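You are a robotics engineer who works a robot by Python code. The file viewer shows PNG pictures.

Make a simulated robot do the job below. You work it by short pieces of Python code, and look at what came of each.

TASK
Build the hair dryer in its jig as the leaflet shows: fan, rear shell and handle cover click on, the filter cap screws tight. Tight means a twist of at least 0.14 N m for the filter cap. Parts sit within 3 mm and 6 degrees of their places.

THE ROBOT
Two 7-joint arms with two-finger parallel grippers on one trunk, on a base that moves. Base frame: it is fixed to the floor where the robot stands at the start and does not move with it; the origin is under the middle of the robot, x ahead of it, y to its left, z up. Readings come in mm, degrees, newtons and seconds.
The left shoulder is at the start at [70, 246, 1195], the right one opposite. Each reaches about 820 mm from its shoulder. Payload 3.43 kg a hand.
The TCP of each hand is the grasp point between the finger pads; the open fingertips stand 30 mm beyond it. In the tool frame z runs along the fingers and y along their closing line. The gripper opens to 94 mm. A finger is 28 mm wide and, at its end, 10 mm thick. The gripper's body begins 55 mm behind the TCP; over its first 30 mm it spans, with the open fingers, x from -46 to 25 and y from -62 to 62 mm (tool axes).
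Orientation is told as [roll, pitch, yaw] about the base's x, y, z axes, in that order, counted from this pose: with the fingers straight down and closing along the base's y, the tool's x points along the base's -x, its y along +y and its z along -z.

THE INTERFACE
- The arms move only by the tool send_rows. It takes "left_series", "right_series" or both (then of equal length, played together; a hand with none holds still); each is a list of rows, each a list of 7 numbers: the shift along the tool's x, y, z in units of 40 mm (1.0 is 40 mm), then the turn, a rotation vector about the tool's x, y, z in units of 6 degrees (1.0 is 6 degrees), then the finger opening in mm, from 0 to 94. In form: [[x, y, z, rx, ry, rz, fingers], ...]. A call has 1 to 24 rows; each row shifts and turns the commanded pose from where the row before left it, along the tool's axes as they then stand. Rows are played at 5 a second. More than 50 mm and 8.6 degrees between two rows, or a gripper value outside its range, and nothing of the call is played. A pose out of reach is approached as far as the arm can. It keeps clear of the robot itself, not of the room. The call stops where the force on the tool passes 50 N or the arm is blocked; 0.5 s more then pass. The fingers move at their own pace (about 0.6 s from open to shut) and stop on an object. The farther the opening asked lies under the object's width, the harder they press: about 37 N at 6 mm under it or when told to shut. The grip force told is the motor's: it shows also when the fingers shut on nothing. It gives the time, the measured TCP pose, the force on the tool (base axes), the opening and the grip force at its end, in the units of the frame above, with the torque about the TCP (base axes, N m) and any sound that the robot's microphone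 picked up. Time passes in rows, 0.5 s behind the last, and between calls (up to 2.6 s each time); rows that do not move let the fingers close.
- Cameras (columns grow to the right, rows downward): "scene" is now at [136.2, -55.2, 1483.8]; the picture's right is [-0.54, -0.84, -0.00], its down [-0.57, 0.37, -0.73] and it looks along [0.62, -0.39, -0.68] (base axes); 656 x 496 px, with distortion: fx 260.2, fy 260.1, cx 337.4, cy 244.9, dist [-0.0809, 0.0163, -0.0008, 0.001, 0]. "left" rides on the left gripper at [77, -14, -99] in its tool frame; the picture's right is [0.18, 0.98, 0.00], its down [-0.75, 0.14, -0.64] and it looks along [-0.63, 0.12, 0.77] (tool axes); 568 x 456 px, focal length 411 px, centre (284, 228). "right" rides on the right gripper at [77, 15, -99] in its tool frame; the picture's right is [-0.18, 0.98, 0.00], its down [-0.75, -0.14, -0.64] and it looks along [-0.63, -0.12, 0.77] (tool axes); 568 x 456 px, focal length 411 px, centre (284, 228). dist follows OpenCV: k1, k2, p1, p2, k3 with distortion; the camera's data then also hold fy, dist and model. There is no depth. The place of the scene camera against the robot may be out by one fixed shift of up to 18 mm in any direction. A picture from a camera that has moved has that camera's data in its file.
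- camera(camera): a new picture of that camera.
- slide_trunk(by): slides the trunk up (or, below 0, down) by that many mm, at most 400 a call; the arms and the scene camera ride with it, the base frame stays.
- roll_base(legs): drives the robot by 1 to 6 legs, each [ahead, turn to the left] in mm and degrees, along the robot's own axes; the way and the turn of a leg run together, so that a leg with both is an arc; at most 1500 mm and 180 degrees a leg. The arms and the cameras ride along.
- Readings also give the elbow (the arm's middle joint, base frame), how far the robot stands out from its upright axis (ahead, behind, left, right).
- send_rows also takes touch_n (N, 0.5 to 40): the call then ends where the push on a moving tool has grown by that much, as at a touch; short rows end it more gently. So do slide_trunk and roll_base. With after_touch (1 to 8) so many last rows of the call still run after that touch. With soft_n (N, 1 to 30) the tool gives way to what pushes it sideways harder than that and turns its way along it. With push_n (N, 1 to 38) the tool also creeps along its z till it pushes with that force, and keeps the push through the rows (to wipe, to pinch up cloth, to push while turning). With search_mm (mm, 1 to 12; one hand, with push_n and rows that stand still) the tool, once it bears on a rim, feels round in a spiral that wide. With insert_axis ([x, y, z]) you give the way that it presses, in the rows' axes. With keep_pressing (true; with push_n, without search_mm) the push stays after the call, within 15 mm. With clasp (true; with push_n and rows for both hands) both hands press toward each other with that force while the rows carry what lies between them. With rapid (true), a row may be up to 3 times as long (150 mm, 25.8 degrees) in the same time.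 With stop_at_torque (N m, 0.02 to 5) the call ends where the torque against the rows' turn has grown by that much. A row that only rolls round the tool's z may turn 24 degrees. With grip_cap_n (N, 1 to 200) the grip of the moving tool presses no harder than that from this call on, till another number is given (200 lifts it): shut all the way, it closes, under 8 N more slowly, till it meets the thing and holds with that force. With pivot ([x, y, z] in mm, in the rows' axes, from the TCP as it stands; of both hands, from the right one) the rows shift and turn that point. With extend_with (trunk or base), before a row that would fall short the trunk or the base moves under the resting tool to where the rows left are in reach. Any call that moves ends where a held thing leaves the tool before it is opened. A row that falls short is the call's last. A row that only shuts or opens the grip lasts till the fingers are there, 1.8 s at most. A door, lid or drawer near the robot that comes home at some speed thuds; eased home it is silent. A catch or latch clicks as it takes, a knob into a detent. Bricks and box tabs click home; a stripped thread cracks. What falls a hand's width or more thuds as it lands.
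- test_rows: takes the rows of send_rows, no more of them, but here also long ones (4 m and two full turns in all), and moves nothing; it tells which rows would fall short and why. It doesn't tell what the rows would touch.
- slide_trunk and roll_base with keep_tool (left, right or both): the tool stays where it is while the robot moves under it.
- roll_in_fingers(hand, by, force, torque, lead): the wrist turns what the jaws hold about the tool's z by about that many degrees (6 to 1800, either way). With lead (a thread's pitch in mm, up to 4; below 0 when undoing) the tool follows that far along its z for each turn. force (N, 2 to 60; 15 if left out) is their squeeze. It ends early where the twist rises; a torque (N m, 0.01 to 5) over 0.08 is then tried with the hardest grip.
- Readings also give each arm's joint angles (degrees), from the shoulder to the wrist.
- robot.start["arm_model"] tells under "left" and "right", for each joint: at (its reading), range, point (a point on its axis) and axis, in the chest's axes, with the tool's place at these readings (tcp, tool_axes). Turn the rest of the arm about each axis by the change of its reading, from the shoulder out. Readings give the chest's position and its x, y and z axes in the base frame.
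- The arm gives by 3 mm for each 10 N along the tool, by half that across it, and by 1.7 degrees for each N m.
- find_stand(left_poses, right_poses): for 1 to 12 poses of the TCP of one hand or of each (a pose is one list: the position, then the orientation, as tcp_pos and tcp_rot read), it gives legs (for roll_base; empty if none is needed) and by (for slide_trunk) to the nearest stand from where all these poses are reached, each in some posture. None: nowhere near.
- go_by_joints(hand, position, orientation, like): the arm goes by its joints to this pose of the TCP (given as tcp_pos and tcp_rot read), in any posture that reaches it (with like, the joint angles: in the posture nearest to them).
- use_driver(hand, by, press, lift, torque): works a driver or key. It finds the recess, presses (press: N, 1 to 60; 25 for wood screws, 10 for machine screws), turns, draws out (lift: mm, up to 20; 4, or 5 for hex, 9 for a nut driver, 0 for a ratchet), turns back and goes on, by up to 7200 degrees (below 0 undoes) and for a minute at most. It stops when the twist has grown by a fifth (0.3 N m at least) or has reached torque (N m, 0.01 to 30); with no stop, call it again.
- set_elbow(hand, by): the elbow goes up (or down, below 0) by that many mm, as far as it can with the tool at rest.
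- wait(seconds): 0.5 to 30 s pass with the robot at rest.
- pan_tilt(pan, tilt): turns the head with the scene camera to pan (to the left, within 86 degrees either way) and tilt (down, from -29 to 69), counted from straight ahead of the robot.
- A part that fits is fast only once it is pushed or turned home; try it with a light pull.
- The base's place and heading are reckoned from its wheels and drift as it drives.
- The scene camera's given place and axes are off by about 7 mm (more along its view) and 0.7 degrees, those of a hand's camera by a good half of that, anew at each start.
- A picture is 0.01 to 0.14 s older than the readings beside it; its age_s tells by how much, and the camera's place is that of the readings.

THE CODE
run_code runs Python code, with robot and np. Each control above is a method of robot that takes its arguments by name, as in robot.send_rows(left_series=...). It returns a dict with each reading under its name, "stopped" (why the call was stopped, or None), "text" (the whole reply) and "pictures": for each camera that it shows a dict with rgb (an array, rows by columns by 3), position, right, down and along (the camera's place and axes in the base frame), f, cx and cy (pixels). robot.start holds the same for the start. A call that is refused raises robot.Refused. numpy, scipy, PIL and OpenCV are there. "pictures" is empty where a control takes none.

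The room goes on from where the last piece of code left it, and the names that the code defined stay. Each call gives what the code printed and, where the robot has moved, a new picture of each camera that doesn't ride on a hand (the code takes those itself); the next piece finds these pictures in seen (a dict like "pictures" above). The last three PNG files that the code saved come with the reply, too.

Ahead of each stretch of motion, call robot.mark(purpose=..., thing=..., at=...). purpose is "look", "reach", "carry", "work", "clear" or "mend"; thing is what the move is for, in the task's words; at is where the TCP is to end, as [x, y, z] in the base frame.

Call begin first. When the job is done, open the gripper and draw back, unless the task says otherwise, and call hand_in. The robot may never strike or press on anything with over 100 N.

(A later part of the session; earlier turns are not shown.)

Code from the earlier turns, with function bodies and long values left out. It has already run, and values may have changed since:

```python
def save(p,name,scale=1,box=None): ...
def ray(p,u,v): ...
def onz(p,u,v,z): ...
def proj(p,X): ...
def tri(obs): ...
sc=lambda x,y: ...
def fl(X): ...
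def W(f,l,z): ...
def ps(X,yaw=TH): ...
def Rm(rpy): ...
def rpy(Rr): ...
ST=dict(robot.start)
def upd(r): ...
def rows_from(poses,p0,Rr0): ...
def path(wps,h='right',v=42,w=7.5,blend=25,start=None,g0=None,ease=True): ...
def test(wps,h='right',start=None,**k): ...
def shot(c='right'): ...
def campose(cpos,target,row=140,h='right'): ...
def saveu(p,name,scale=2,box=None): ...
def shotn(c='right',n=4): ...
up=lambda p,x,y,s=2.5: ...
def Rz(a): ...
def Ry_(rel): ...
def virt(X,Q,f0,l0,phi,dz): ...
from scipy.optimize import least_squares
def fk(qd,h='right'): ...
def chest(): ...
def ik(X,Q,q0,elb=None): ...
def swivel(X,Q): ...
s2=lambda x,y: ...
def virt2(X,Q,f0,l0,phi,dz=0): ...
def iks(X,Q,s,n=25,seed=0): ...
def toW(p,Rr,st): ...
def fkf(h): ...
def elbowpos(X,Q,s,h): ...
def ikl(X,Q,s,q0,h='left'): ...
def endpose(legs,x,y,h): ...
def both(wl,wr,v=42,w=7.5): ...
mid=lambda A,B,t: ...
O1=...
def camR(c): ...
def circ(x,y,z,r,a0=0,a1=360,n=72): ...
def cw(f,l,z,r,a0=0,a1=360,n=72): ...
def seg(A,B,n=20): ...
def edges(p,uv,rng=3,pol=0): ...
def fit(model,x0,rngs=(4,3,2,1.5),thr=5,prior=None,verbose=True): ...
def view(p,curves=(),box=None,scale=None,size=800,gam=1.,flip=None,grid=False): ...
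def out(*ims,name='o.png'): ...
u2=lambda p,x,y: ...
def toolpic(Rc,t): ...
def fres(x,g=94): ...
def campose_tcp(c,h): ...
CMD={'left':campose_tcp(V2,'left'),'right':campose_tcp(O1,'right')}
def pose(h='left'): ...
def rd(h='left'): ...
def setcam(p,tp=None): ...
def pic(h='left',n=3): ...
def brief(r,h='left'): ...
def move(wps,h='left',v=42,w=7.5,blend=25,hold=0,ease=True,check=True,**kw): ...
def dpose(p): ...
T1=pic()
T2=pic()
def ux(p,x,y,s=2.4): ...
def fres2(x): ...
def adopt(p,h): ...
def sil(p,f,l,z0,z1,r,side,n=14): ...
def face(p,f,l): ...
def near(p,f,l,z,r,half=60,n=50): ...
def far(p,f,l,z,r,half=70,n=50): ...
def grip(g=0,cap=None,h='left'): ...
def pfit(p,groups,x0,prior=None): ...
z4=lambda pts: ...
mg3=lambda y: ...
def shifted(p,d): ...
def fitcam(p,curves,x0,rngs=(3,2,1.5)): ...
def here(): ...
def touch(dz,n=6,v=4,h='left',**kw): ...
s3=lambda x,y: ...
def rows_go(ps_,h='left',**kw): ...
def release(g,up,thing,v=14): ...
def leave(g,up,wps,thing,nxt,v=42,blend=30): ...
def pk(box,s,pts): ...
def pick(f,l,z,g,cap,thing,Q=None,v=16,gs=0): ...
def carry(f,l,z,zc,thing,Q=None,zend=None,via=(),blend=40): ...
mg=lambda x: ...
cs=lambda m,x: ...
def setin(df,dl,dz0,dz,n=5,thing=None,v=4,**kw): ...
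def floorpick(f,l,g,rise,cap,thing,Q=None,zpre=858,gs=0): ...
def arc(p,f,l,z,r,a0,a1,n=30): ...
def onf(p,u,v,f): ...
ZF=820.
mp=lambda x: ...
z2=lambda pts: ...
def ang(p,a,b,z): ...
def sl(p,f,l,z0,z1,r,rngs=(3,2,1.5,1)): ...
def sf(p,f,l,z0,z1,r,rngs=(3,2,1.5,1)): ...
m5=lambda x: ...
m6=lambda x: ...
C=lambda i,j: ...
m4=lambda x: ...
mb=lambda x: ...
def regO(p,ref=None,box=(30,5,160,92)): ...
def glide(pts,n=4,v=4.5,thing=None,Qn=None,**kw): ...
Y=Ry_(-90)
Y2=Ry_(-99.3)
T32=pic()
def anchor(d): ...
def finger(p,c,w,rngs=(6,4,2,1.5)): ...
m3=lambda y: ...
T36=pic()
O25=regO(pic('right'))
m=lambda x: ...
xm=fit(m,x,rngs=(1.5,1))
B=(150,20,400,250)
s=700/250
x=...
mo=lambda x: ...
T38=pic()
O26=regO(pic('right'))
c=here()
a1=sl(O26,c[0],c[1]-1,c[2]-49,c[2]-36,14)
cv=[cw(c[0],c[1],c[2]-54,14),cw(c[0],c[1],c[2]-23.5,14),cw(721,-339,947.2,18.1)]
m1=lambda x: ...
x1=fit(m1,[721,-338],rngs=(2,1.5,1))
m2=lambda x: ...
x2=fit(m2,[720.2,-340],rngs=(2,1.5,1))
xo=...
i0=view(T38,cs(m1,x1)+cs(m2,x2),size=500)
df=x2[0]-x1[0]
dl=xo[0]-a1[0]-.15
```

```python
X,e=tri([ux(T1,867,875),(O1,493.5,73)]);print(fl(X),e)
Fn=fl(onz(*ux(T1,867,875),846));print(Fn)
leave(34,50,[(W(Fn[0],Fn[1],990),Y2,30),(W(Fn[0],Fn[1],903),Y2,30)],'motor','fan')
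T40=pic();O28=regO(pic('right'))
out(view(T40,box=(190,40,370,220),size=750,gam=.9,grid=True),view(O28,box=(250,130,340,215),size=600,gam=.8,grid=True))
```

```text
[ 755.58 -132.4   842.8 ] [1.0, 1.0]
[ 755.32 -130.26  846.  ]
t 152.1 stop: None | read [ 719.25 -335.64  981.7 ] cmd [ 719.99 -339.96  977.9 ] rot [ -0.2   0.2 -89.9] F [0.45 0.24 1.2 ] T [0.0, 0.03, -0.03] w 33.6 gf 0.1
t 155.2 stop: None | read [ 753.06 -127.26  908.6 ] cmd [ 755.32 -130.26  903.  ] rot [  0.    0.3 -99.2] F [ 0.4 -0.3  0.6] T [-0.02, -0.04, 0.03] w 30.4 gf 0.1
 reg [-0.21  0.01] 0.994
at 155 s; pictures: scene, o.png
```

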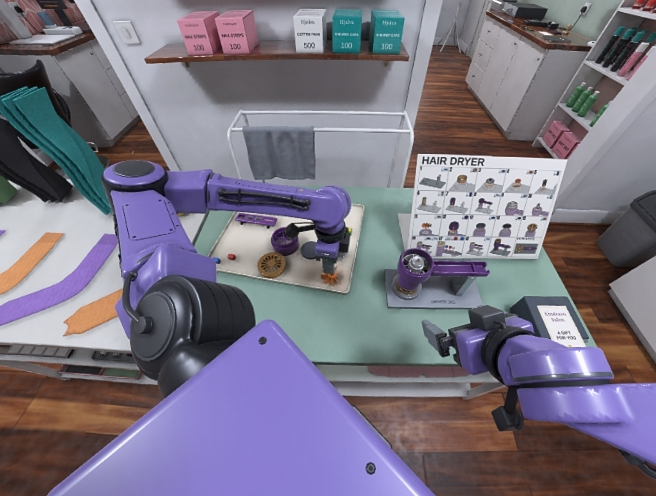

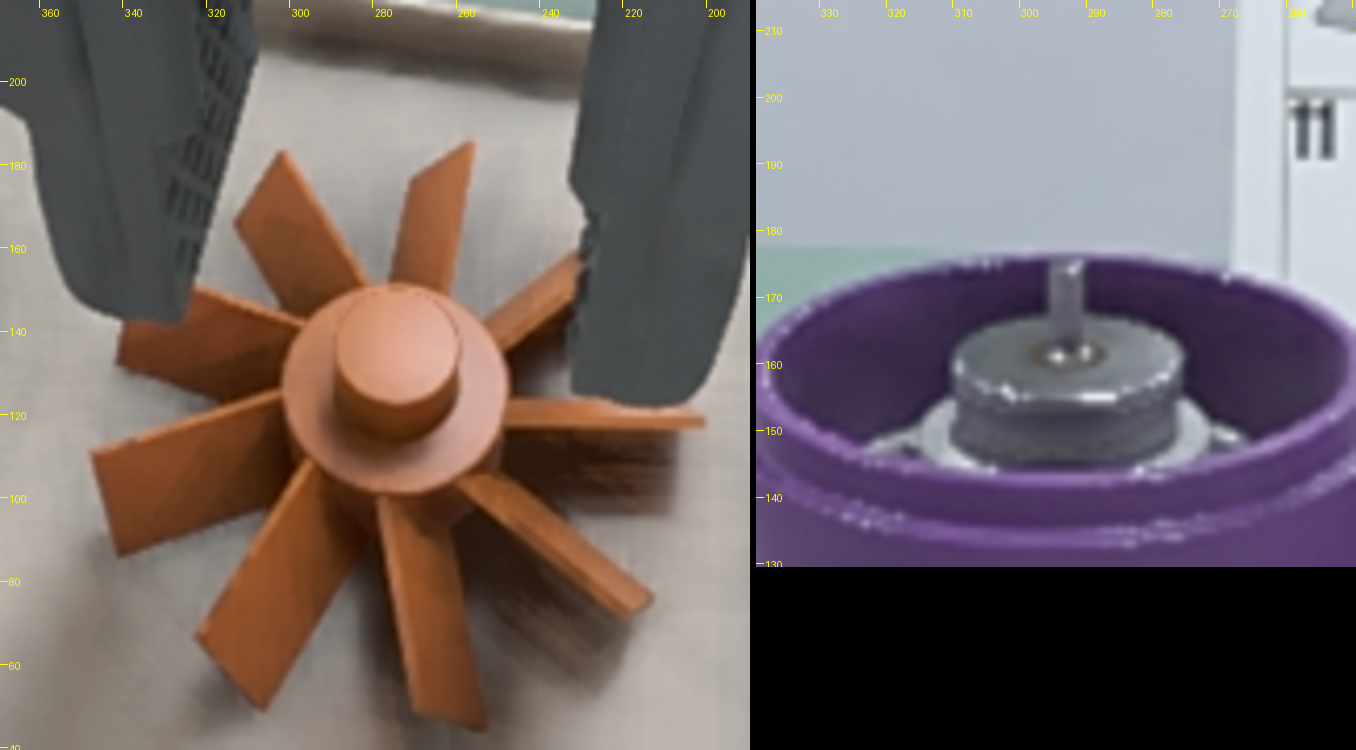

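```python
B=(190,40,370,220);s=750/180
x=pfit(T40,[(C(2,3),pk(B,s,[(397,284),(336,345),(459,345),(397,405)])),(C(4,3),pk(B,s,[(395,442),(355,427),(437,427)])),(C(4,5),pk(B,s,[(282,388),(511,388),(395,494),(320,312),(475,312)]))],[756,-131,843,6.5,835,12.7],prior=lambda x:[x[2]-842.5])
m=lambda x:[(T40,cw(x[0],x[1],x[4],x[5],0,180,40)),(T40,far(T40,x[0],x[1],x[2],x[3],90))]
mo=lambda y:[(O1,far(O1,y[0],y[1],y[2],x[3],90,20))]
for z in(840,842.5,845): print(z,fl(onz(T40,*pk(B,s,[(397.5,344.5)])[0],z)))
out(view(T40,cs(m,x),size=400),view(O28,[cw(x[0],x[1],x[2],x[3]),cw(x[0],x[1],x[4],x[5]),cw(x[0],x[1],820,x[5])],box=(450,25,540,150),size=750))
xf=x
```

```text
pfit [ 755.15 -133.43  842.5     6.5   833.23   12.11] [-0.7  0.4  0.6 -0.6  0.  -0.1  0.2 -0.1 -0.1  0.   0.5 -0.2 -0. ]
840 [ 755.16 -134.57  840.  ]
842.5 [ 755.2  -133.28  842.5 ]
845 [ 755.23 -131.99  845.  ]
at 155 s; pictures: o.png
```

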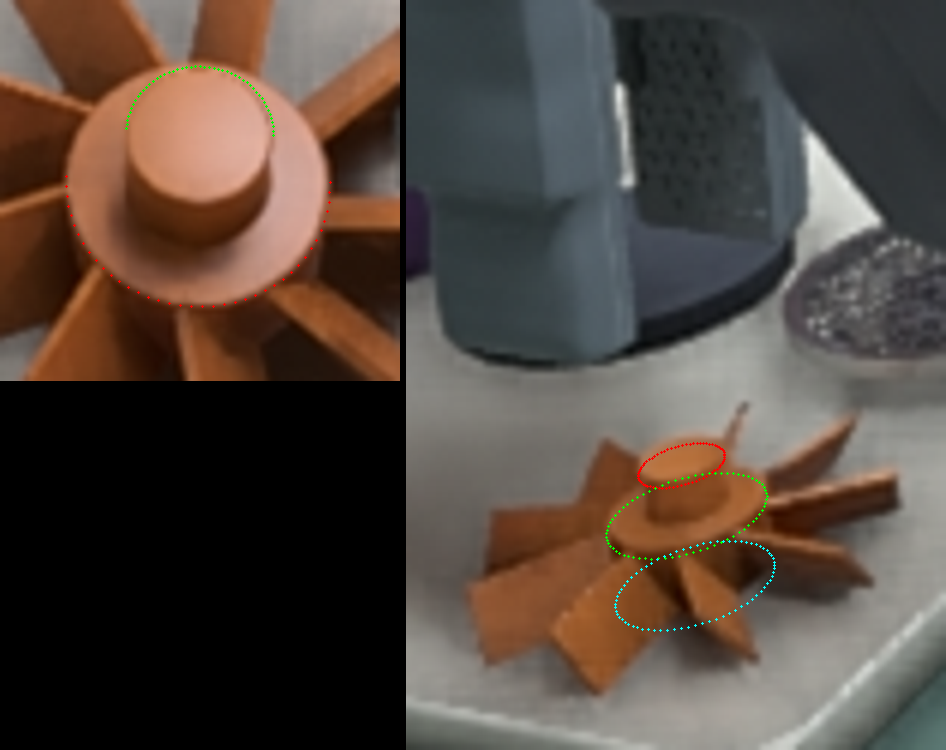

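```python
def touchpick(f,l,zt,g,cap,thing,Q,rise=0,gs=0,n=3):
    """sink to about TCP height zt, ending at a light touch; then rise and shut"""
    robot.mark(purpose='reach',thing=thing,at=W(f,l,zt+rise).tolist());z0=here()[2]
    a=path([(W(f,l,zt+7+(z0-zt-7)*.6),Q,g),(W(f,l,zt+7),Q,g)],'left',v=14,blend=8)
    a=[(p,Rr,g) for p,Rr,_ in a];rows_go(a)
    r=rows_go([(W(f,l,z),Q,g) for z in np.arange(zt+5,zt-7,-2.)],touch_n=n)
    z=CMD['left'][0][2];CMD['left']=(W(f,l,z),Q);print(' touch at',z)
    if rise: rows_go([(W(f,l,z+rise),Q,g)])
    return grip(gs,cap)
touchpick(755.2,-133.2,863.3,20,30,'fan',Y2)
T41=pic();zf=here()[2]
carry(720.3,-339.7,1020,1000,'fan',zend=1040,blend=35)
T42=pic();O29=regO(pic('right'));c=here()
out(view(T42,box=(170,40,380,250),size=750,gam=.8,grid=True),view(O29,box=(240,130,350,240),size=750,gam=.7,grid=True))
```

```text
t 156.8 stop: None | read [ 754.33 -128.76  873.4 ] cmd [ 755.2 -133.2  870.3] rot [ -0.1   0.3 -99.2] F [ 0.29 -0.64  1.2 ] T [0.0, 0.01, 0.01] w 20.9 gf 0.0
t 158.6 stop: stopped in row 6 (left hand): the force on the tool changed by as much as was asked; the commanded pose now lies on the row's line, as far along as the tool got | read [ 753.63 -128.86  867.1 ] cmd [ 756.13 -132.86  862.8 ] rot [ -0.1   0.2 -99.2] F [ 0.46 -0.49  0.4 ] T [-0.03, 0.01, 0.0] w 19.9 gf 0.0
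   > stopped in row 6 (left hand): the force on the tool changed by as much as was asked; the commanded pose now lies on the row's line, as far along as the tool got
 touch at 862.8000000000001
t 159.3 stop: None | read [ 753.13 -128.91  867.2 ] cmd [ 755.2 -133.2  862.8] rot [ -0.1   0.2 -99.2] F [-0.71  0.63  0.4 ] T [0.03, 0.0, -0.03] w 11.6 gf 29.2
t 161.9 stop: None | read [ 718.51 -334.92 1023.5 ] cmd [ 720.3 -339.7 1020. ] rot [  0.2   0.4 -90. ] F [ 0.4 -0.3  0.2] T [0.03, -0.02, 0.03] w 11.6 gf 28.9
 reg [-0.67 -0.28] 0.985
at 162 s; pictures: scene, o.png
```

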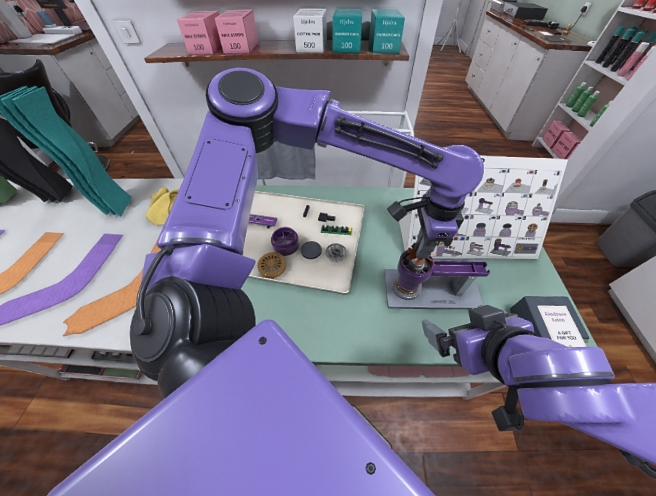

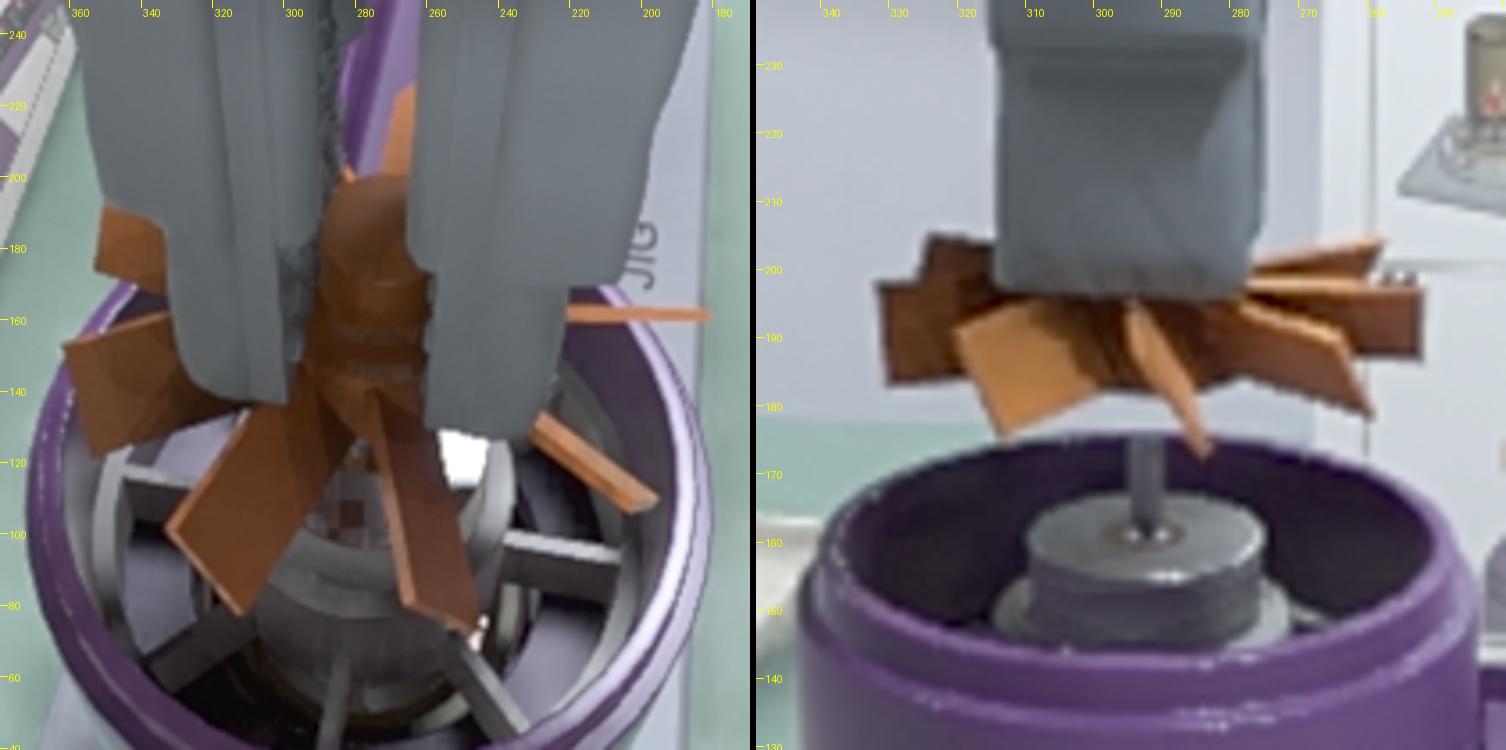

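```python
def corners(f,l,R_,z,ph): a=np.radians(ph+40*np.arange(9));return np.array([W(f+R_*np.cos(t),l+R_*np.sin(t),z) for t in a])
def nearest(p,X,pts):
    uv=proj(p,X);pts=np.array(pts);k=np.linalg.norm(uv[None]-pts[:,None],axis=2).argmin(1);return (uv[k]-pts).ravel()
B=(190,40,370,220);s=750/180
tp=pk(B,s,[(283,152),(472,141),(704,421),(652,597),(413,710),(197,635),(91,455),(193,287)]);bt=pk(B,s,[(234,222),(411,178),(630,616),(487,727),(265,709),(119,556),(117,362)])
best=None
for ph in range(0,40,8):
    so=least_squares(lambda x:np.r_[nearest(T40,corners(x[0],x[1],x[2],832.8,x[3]),tp),nearest(T40,corners(x[0],x[1],x[2],x[5],x[4]),bt)],[755.2,-133.4,33,ph,ph+12,821])
    if best is None or so.cost<best.cost: best=so
    so=least_squares(lambda x:np.r_[nearest(T40,corners(x[0],x[1],x[2],832.8,x[3]),tp),nearest(T40,corners(x[0],x[1],x[2],x[5],x[4]),bt)],[755.2,-133.4,33,ph,ph-12,821])
    if so.cost<best.cost: best=so
G=best.x;print(G,np.abs(best.fun).max());hh=832.8-G[5]
B=(240,130,350,240);s=750/110;sh=lambda P_:[(x-756,y) for x,y in P_]
tp=pk(B,s,sh([(877,284),(930,234),(955,331),(1342,342),(1425,286),(1382,240)]));bt=pk(B,s,sh([(886,385),(1007,437),(1210,457),(1374,418),(1421,359)]))
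so=least_squares(lambda x:np.r_[nearest(O29,corners(c[0],x[0],G[2],x[1],G[3]+x[2]),tp),nearest(O29,corners(c[0],x[0],G[2],x[1]-hh,G[4]+x[2]),bt)],[-340,990,9.3]);print('obs',so.x,so.fun.round(1));xo=so.x
a0=sl(O29,720.3,-340,957,964,2.2,rngs=(2,1.5,1));a1=fit(lambda x:[(O29,far(O29,720.3,x[0],x[1],14,100))],[-340,955],rngs=(2,1))
B=(170,40,380,250);s=750/210
tp=pk(B,s,[(63,346),(166,530),(404,598),(658,499),(711,315),(105,206)]);bt=pk(B,s,[(94,457),(242,616),(478,633),(634,513),(95,270)])
so=least_squares(lambda x:np.r_[nearest(T42,corners(x[0],x[1],G[2],x[2],G[3]+x[3]),tp),nearest(T42,corners(x[0],x[1],G[2],x[2]-hh,G[4]+x[3]),bt)],[c[0],c[1],990,9.3]);print('hand',so.x,so.fun.round(1));xl=so.x
m3=lambda y:[(T42,arc(T42,y[0],y[1],y[2],42,-110,-50)),(T42,arc(T42,y[0],y[1],y[2],42,50,110)),(T42,arc(T42,y[0],y[1],y[2]+6,36.5,-40,40))]
y3=fit(m3,[720.6,-339,951],rngs=(3,2,1))
m2=lambda y:[(T42,arc(T42,y[0],y[1],y3[2]-4,18.1,-100,-60,12)),(T42,arc(T42,y[0],y[1],y3[2]-4,18.1,-5,25,10)),(T42,arc(T42,y[0],y[1],y3[2]-17.5,33.3,-100,-50,14)),(T42,arc(T42,y[0],y[1],y3[2]-17.5,33.3,50,100,14))]
y2=fit(m2,y3[:2],rngs=(2,1.5,1))
out(view(T42,cs(m3,y3)+cs(m2,y2),size=700,gam=.8))
```

```text
[ 754.84 -133.09   32.2    14.63   25.91  821.77] 12.74761752516315
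obs [-341.84  990.33    9.49] [-0.7 -0.3 -0.4 -0.5 -0.8 -0.5  1.   1.1  0.3  0.   0.3  0.4 -0.9 -1.1  0.  -0.4  0.8  1.   0.3  0.3 -0.1 -0.1]
sil z 957 964 l,r [-340.69    1.74]
fit [-340.77  957.55] n 13 med|e| 0.15
hand [ 720.16 -339.33  991.07   10.04] [ 0.  -2.5 -2.6 -1.6 -2.6 -1.4  7.4 -1.6  2.2 -0.1 -1.2  9.2  0.4 -1.2  0.2  0.1  0.7 -0.5 -4.4  2.3 -0.3 -1.6]
fit [ 721.2  -339.83  947.69] n 75 med|e| 0.18
fit [ 721.09 -340.15] n 14 med|e| 0.18
at 162 s; pictures: o.png
```

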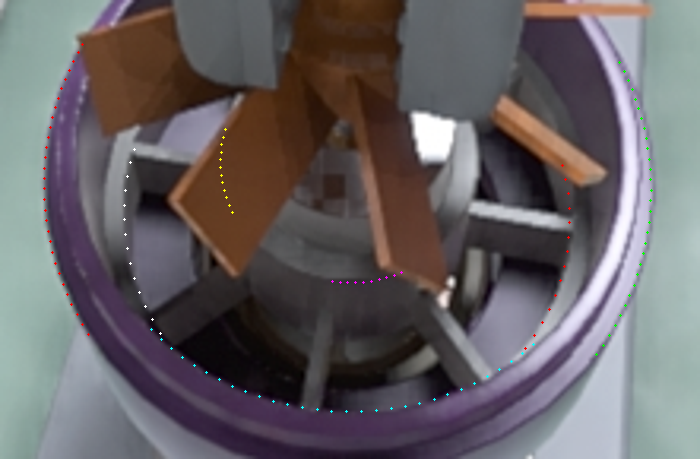

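```python
B=(190,40,370,220);s=750/180
tp=pk(B,s,[(283,152),(472,141),(704,421),(652,597),(413,710),(197,635),(91,455),(193,287)]);bt=pk(B,s,[(234,222),(411,178),(630,616),(487,727),(265,709),(119,556),(117,362)])
so=least_squares(lambda x:np.r_[nearest(T40,corners(x[0],x[1],x[2],832.8,x[3]),tp),nearest(T40,corners(x[0],x[1],x[2],x[5],x[4]),bt)],G,loss='cauchy',f_scale=.5);G=so.x;hh=832.8-G[5];print(G,so.fun.round(1))
B=(240,130,350,240);s=750/110
tp=pk(B,s,sh([(877,284),(930,234),(955,331),(1342,342),(1425,286),(1382,240)]));bt=pk(B,s,sh([(886,385),(1007,437),(1210,457),(1374,418),(1421,359)]))
so=least_squares(lambda x:np.r_[nearest(O29,corners(c[0],x[0],G[2],x[1],G[3]+x[2]),tp),nearest(O29,corners(c[0],x[0],G[2],x[1]-hh,G[4]+x[2]),bt)],[-341,990,9.3],loss='cauchy',f_scale=.5);print('obs',so.x,so.fun.round(1));xo=so.x
print('shaft',[onf(O29,*pk(B,s,sh([p_]))[0],721) for p_ in[(1146,445),(1147,520),(1147,535)]],'motor',(onf(O29,*pk(B,s,sh([(1027,537)]))[0],721)+onf(O29,*pk(B,s,sh([(1267,537)]))[0],721))/2)
B=(170,40,380,250);s=750/210
tp=pk(B,s,[(63,346),(166,530),(404,598),(658,499),(711,315),(105,206)]);bt=pk(B,s,[(94,457),(242,616),(478,633),(634,513),(95,270)])
so=least_squares(lambda x:np.r_[nearest(T42,corners(x[0],x[1],G[2],x[2],G[3]+x[3]),tp),nearest(T42,corners(x[0],x[1],G[2],x[2]-hh,G[4]+x[3]),bt)],[c[0],c[1],990,9.3],loss='cauchy',f_scale=.5);print('hand',so.x,so.fun.round(1));xl=so.x
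out(view(T42,[cw(720.6,-340,945,18.1),cw(720.6,-340,953,14)],box=(225,65,325,145),scale=9,gam=.7,grid=True))
```

```text
[ 755.18 -133.27   32.63   14.58   27.05  822.61] [-0.   0.1  0.  -0.4 -0.3 -0.1  5.6 -3.8 -1.8  0.6 -0.2 -0.6  0.1  0.2 14.2  5.1  0.  -0.1  0.1 -0.5 -6.1  5.  -0.2  0.1  0.2  0.   0.2  0.3  0.2 -0.1]
obs [-341.67  990.22    9.12] [ 0.1 -0.4  0.  -0.5  0.  -0.7  1.1  0.8  0.  -0.2 -0.1  0.2 -0.3 -0.4  0.1  0.3  0.3  1.8 -0.3  1.2 -0.4  0.9]
shaft [array([ 721.  , -340.79,  968.5 ]), array([ 721.  , -340.86,  958.91]), array([ 721.  , -340.85,  956.97])] motor [ 721.   -340.79  956.71]
hand [ 720.43 -340.78  989.29    9.35] [ 0.2 -0.5 -1.6  0.3 -1.1 -0.3  8.6 -1.4  2.5 -0.2 -1.7 10.7  0.5  0.3 -0.2  2.   0.   1.9 -4.9  5.1  0.3  0. ]
at 162 s; pictures: o.png
```

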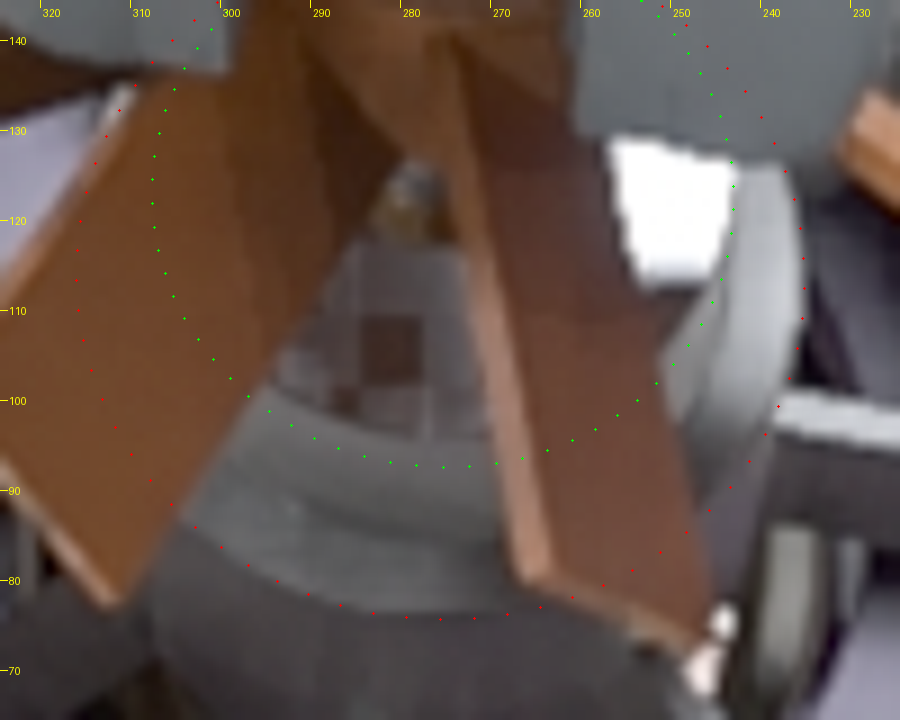

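```python
glide([(.5,.7,-2),(.5,.7,-4),(.5,.7,-24)],n=4,v=2.5,thing='fan')
T43=pic();O30=regO(pic('right'))
def fanz(p,f,z0):
    m=lambda x:[(p,seg(W(f-15,-349,x[0]),W(f-15,-331,x[0]),16))]
    return fit(m,[z0],rngs=(3,2,1))
out(view(T43,box=(170,40,380,250),size=500,gam=.8),view(O30,box=(240,130,350,240),size=750,gam=.7,grid=True))
```

```text
t 164.6 stop: stopped in row 10 (left hand): the force on the tool changed by as much as was asked; the commanded pose now lies on the row's line, as far along as the tool got | read [ 719.2  -335.14 1003.9 ] cmd [ 721.7  -339.14  999.6 ] rot [  0.1   0.4 -90.1] F [-0.19 -0.06  0.  ] T [0.03, 0.01, -0.03] w 11.6 gf 29.7
   > heard: snap
   > stopped in row 10 (left hand): the force on the tool changed by as much as was asked; the commanded pose now lies on the row's line, as far along as the tool got
 at [ 720.8 -339.   999.6]
 reg [-0.18  0.19] 0.99
at 165 s; pictures: scene, o.png
```

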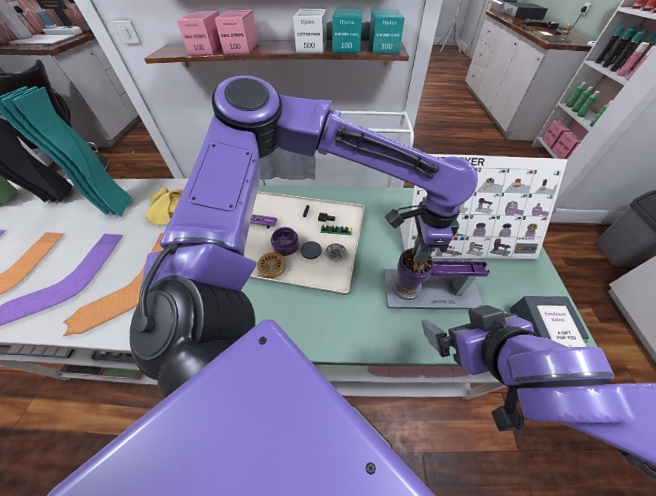

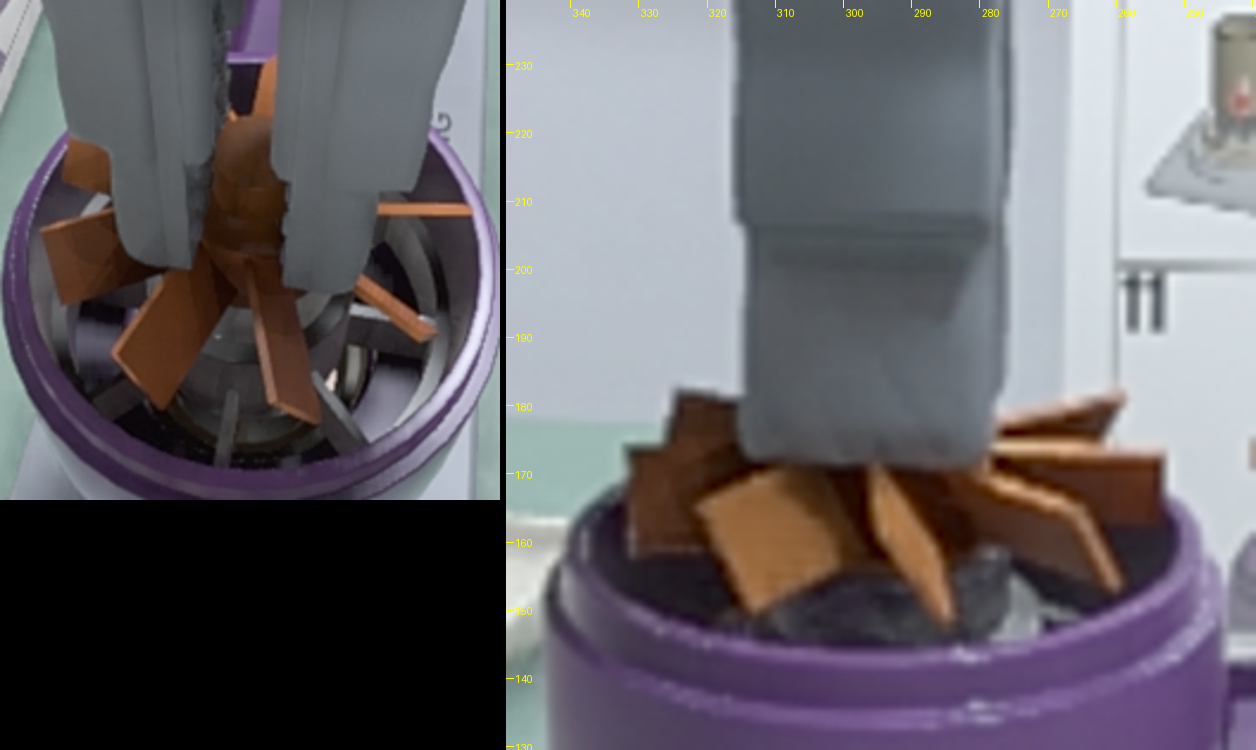

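```python
q,Q=CMD['left']
robot.mark(purpose='work',thing='fan',at=q.tolist())
rows_go([(q+[0,0,-2],Q,0),(q+[0,0,-4],Q,0),(q+[0,0,-4],Q,0),(q+[0,0,-4],Q,0)])
O31=regO(pic('right'))
rows_go([(q+[0,0,0],Q,0),(q+[0,0,3],Q,0),(q+[0,0,3],Q,0),(q+[0,0,3],Q,0)])
O32=regO(pic('right'));T44=pic()
out(view(O31,box=(260,135,325,185),scale=9,gam=.55,grid=True),view(O32,box=(260,135,325,185),scale=9,gam=.55,grid=True),name='a.png')
out(view(T43,box=(225,85,325,165),scale=6,gam=.55),view(T44,box=(225,85,325,165),scale=6,gam=.55),name='b.png')
```

```text
t 165.4 stop: None | read [ 718.95 -335.   1003.7 ] cmd [ 720.8 -339.   995.6] rot [  0.2   0.2 -89.9] F [0.62 1.43 7.  ] T [0.0, -0.04, 0.02] w 11.6 gf 29.7
 reg [-0.18 -0.17] 0.991
t 166.4 stop: None | read [ 719.53 -334.83 1005.8 ] cmd [ 720.8 -339.  1002.6] rot [  0.    0.4 -89.9] F [ 0.85 -0.06 -0.6 ] T [0.03, 0.01, 0.0] w 11.6 gf 29.5
 reg [ 0.01 -0.15] 0.991
at 166 s; pictures: scene, a.png, b.png
```

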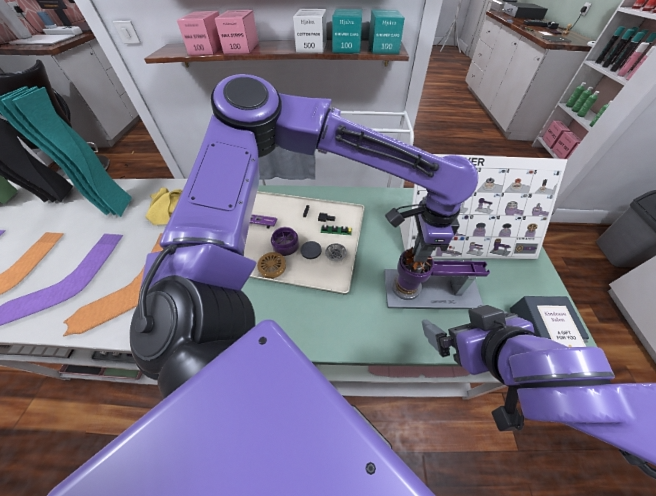

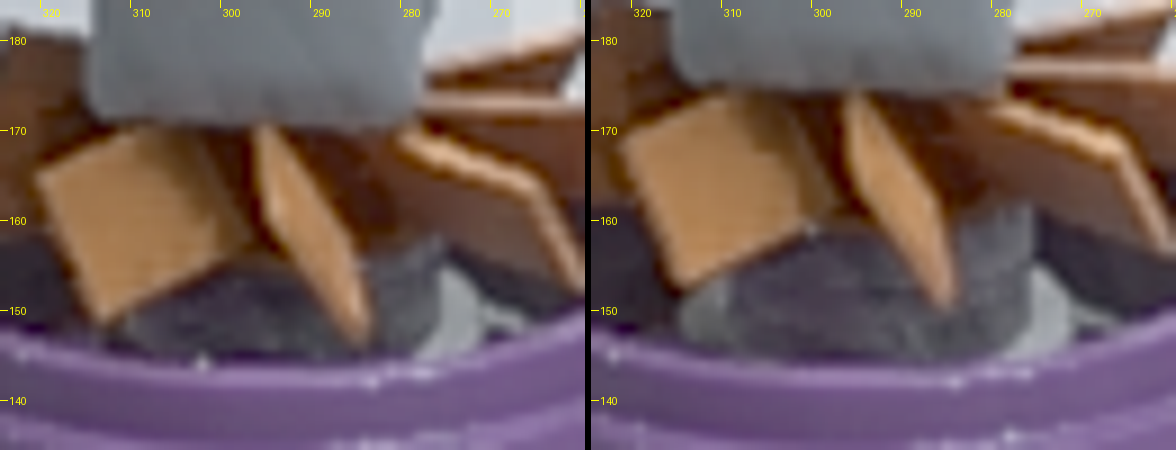

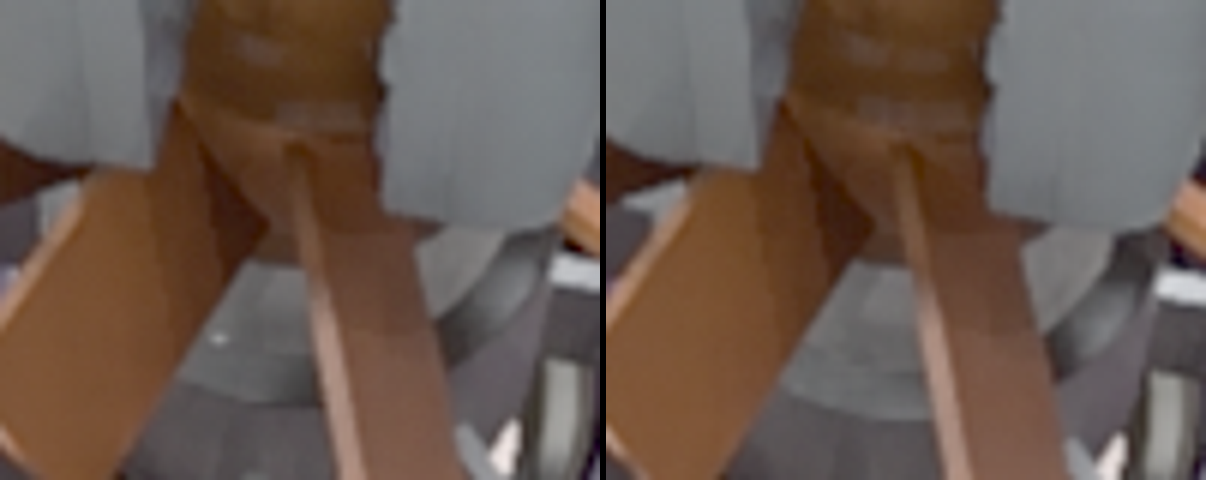

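```python
rows_go([(q+[0,0,1],Q,0),(q+[0,0,-.8],Q,0)])
x=pfit(T2,[(lambda x:cw(x[0],x[1],x[2],x[3],n=720),z2([(808,459),(740,478),(706,540),(808,620),(908,545),(880,485)])),(lambda x:cw(x[0],x[1],ZF,42,n=720),z2([(735,676),(808,701),(880,676)]))],[862,14,872,35]);xr=x
leave(22,40,[(W(800,-100,1020),Y2,82),(W(xr[0],xr[1],970),Y2,82),(W(xr[0],xr[1],932),Y2,82)],'fan','rear shell')
T45=pic();O33=regO(pic('right'))
out(view(T45,box=(140,0,420,260),size=800,gam=.7,grid=True),view(O33,box=(235,120,355,210),size=650,gam=.8,grid=True))
```

```text
t 167.1 stop: None | read [ 720.63 -335.03 1004.  ] cmd [ 720.8 -339.   998.8] rot [  0.    0.4 -89.9] F [-0.18  0.26 -0.1 ] T [-0.03, 0.03, -0.02] w 11.6 gf 29.6
pfit [864.62  13.87 861.49  36.15] [-1.   0.4  0.1 -1.   1.6 -0.8  1.1 -0.7 -0.5]
t 167.7 stop: None | read [ 720.85 -335.07 1003.8 ] cmd [ 720.8 -339.   998.8] rot [  0.    0.3 -90. ] F [ 0.51 -0.68  0.5 ] T [-0.03, -0.01, 0.0] w 21.6 gf 0.0
t 170.9 stop: None | read [862.44  18.93 937.8 ] cmd [864.62  13.87 932.  ] rot [ -0.2   0.  -99. ] F [ 0.53 -0.37 -0.6 ] T [0.02, 0.0, -0.02] w 82.2 gf 0.1
 reg [-0.08 -0.08] 0.992
at 171 s; pictures: scene, o.png
```

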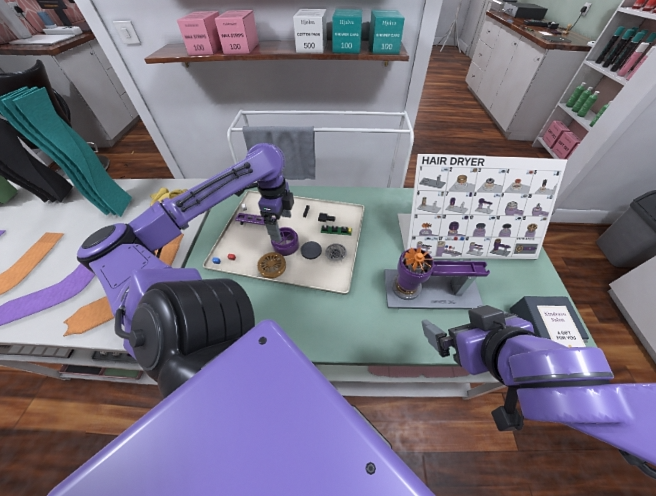

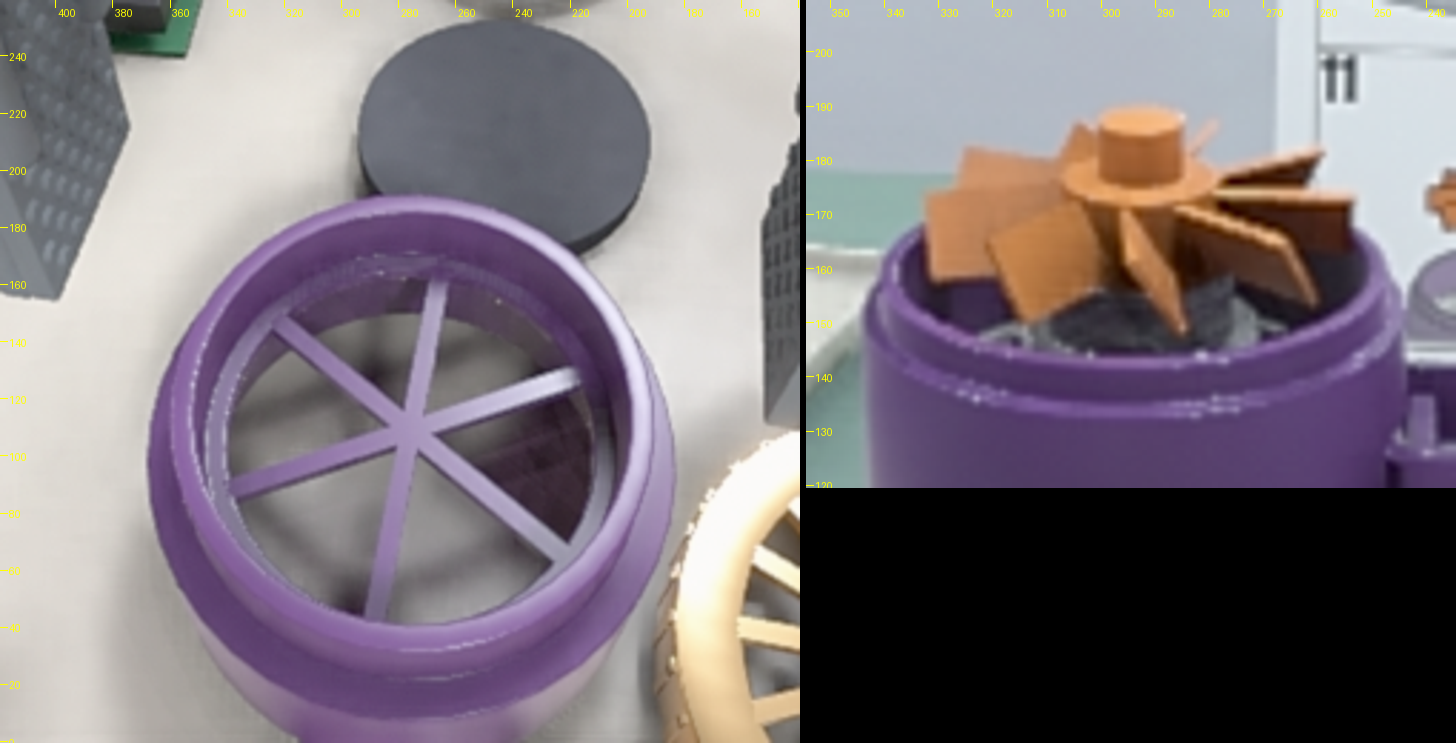

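```python
B=(140,0,420,260);s=800/280
x=pfit(T45,[(C(2,3),pk(B,s,[(415,195),(280,230),(550,237),(410,652)])),(C(2,4),pk(B,s,[(415,211),(192,420),(635,430),(410,624)])),(lambda x:cw(x[0],x[1],x[5],42,n=720),pk(B,s,[(147,460),(676,470),(410,718)]))],[865,14,865,36,33,853])
m=lambda x:[(T45,far(T45,x[0],x[1],x[2],x[3],55)),(T45,near(T45,x[0],x[1],x[2],x[4],100)),(T45,arc(T45,x[0],x[1],x[5],42,65,110)),(T45,arc(T45,x[0],x[1],x[5],42,-110,-65)),(T45,near(T45,x[0],x[1],x[5],42,30))]
xr=fit(m,x,rngs=(1.5,1))
m2=lambda y:[(T45,far(T45,y[0],y[1],y[2],32.1,110))]
yf=fit(m2,[844.7,-64.9,827.2],rngs=(4,3,2,1))
out(view(T45,cs(m,xr)+cs(m2,yf),size=550,gam=.7),view(T32,box=(180,170,340,330),size=480,gam=.6),view(T2,box=(175,155,290,275),size=480,gam=.6))
```

```text
pfit [864.74  13.97 863.72  36.66  33.37 851.27] [ 0.1 -0.1  0.2 -0.1  0.1 -0.1 -0.5  0.5 -0.1  0.1  0. ]
fit [864.74  14.43 864.01  36.51  33.17 851.08] n 187 med|e| 0.15
fit [844.99 -66.36 827.29] n 48 med|e| 0.11
at 171 s; pictures: o.png
```

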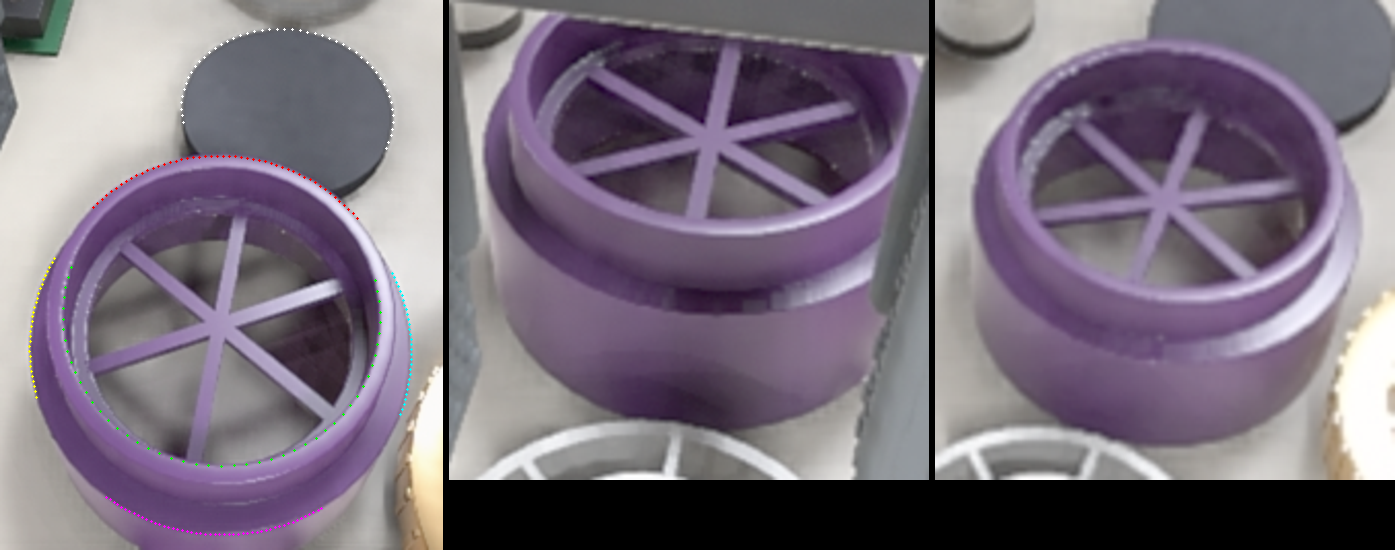

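```python
pick(864.7,14.2,884.5,82,30,'rear shell',Q=Y2)
T46=pic()
carry(720.7,-339.2,1039,960,'rear shell',via=[(W(780,-190,1056),Y,0)],zend=1058,blend=30)
T47=pic();O34=regO(pic('right'));c=here()
a0=sl(O34,721,-340.5,928,946,42);a1=sl(O34,721,-341,c[2]-61,c[2]-37,42)
m=lambda x:[(T47,near(T47,x[0],x[1],x[2],33.2,100)),(T47,far(T47,x[0],x[1],x[2],36.5,50))]
x=fit(m,[c[0],c[1],c[2]-20.5],rngs=(3,2,1))
cv=[cw(c[0],c[1],c[2]-64.5,42),cw(721,-339.5,951,42),cw(721,-339.5,842,40)]
out(view(T47,cs(m,x)+cv,box=(120,0,430,300),size=750,gam=.7,grid=True),view(O34,cv,box=(225,110,365,250),size=700,gam=.7,grid=True))
```

```text
t 172.2 stop: None | read [862.52  19.37 889.8 ] cmd [864.7  14.2 884.5] rot [ -0.2   0.  -99. ] F [-0.1  -1.07 -0.3 ] T [0.0, 0.0, 0.0] w 82.2 gf 0.0
t 173.1 stop: None | read [862.56  19.59 889.5 ] cmd [864.7  14.2 884.5] rot [ -0.2   0.  -99. ] F [ 1.29 -0.14  0.7 ] T [0.0, 0.02, 0.0] w 71.2 gf 28.9
t 176.4 stop: None | read [ 719.09 -334.75 1043.8 ] cmd [ 720.7 -339.2 1039. ] rot [  0.1   0.  -90. ] F [-0.11  0.38  0.  ] T [0.02, -0.03, 0.05] w 71.1 gf 29.3
 reg [-0.53 -0.27] 0.986
sil z 928 946 l,r [-340.79   41.96]
sil z 978.0 1002.0 l,r [-340.46   41.34]
fit [ 720.63 -339.96 1019.01] n 87 med|e| 0.14
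at 176 s; pictures: scene, o.png
```

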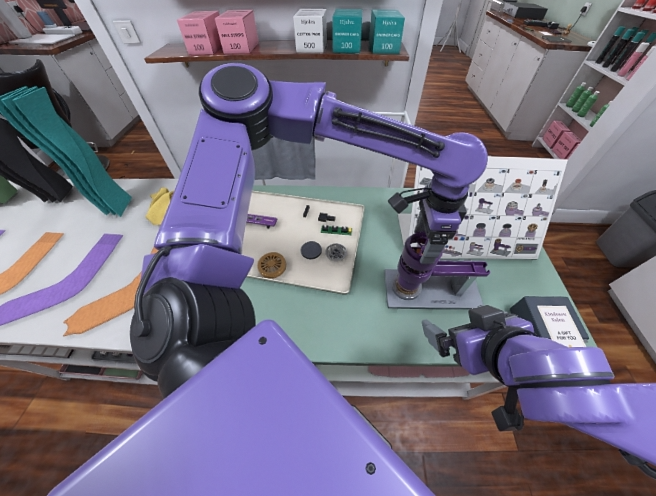

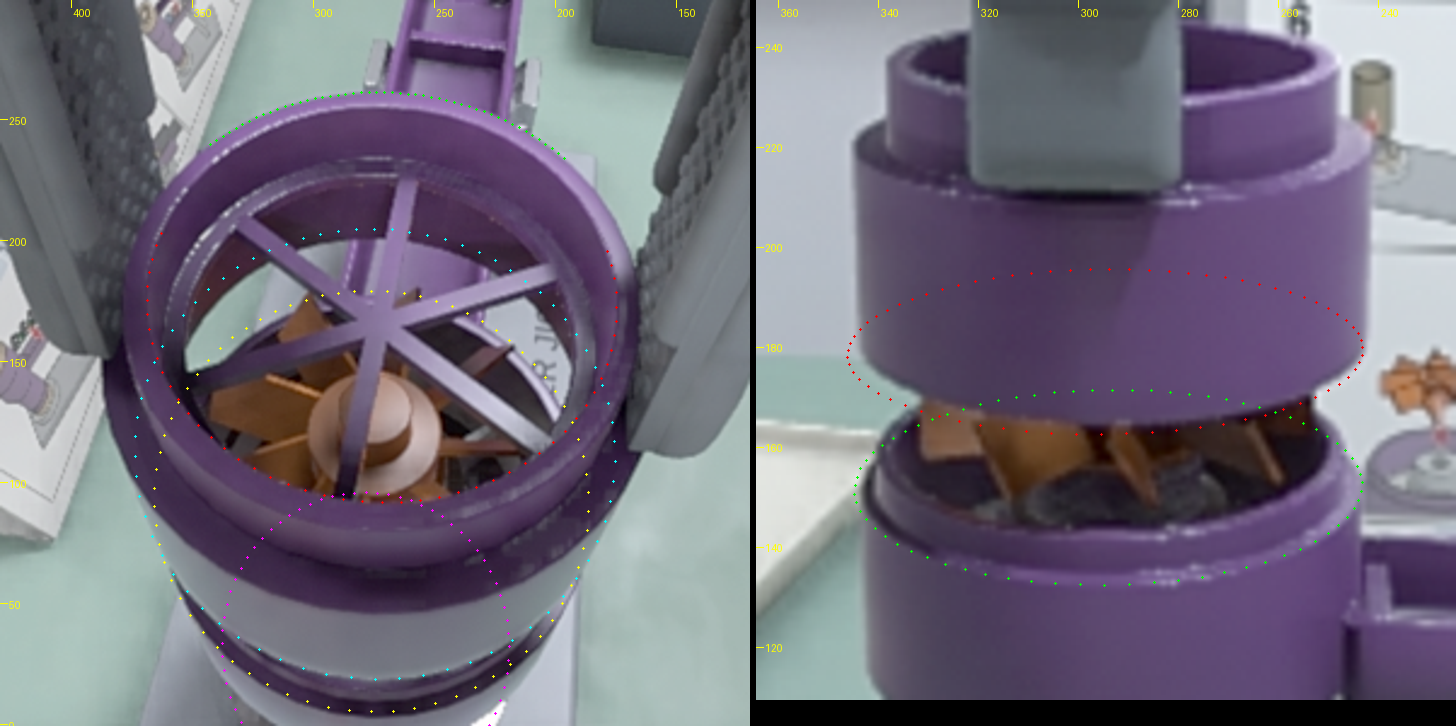

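```python
m1=lambda x:[(T47,near(T47,x[0],x[1],c[2]-63.5,41.7,50))]
x1=fit(m1,[720.7,-339.5],rngs=(2,1.5,1))
m2=lambda x:[(T47,near(T47,x[0],x[1],950,42,45))]
x2=fit(m2,[721,-339.5],rngs=(2,1.5,1))
m3=lambda x:[(T47,cw(x[0],x[1],970,12.1,-10,190,40))]
x3=fit(m3,[721,-339.5],rngs=(3,2,1))
i0=view(T47,cs(m1,x1)+cs(m2,x2)+cs(m3,x3),size=500,gam=.7)
df=(x2[0]+x3[0])/2-(x1[0]+x[0])/2;print(df)
if abs(df)<1.3:
    glide([(df,-.6,-2),(df,-.6,-4),(df,-.6,-29)],n=6,v=3,thing='rear shell')
    O35=regO(pic('right'));out(i0,view(O35,box=(225,110,365,250),size=700,gam=.7,grid=True))
else: out(i0)
```

```text
fit [ 720.86 -338.78] n 17 med|e| 0.20
fit [ 720.19 -338.97] n 48 med|e| 0.12
fit [ 720.7  -339.66] n 32 med|e| 0.25
-0.3007632889399474
t 179.3 stop: stopped in row 11 (left hand): the force on the tool changed by as much as was asked; the commanded pose now lies on the row's line, as far along as the tool got | read [ 718.73 -334.96 1019.7 ] cmd [ 721.23 -338.96 1015.4 ] rot [  0.   -0.1 -90. ] F [ 0.56 -0.15  0.5 ] T [-0.02, 0.04, 0.0] w 71.1 gf 28.4
   > heard: snap
   > stopped in row 11 (left hand): the force on the tool changed by as much as was asked; the commanded pose now lies on the row's line, as far along as the tool got
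 at [ 720.4 -339.8 1015.4]
 reg [-0.34  0.26] 0.985
at 179 s; pictures: scene, o.png
```

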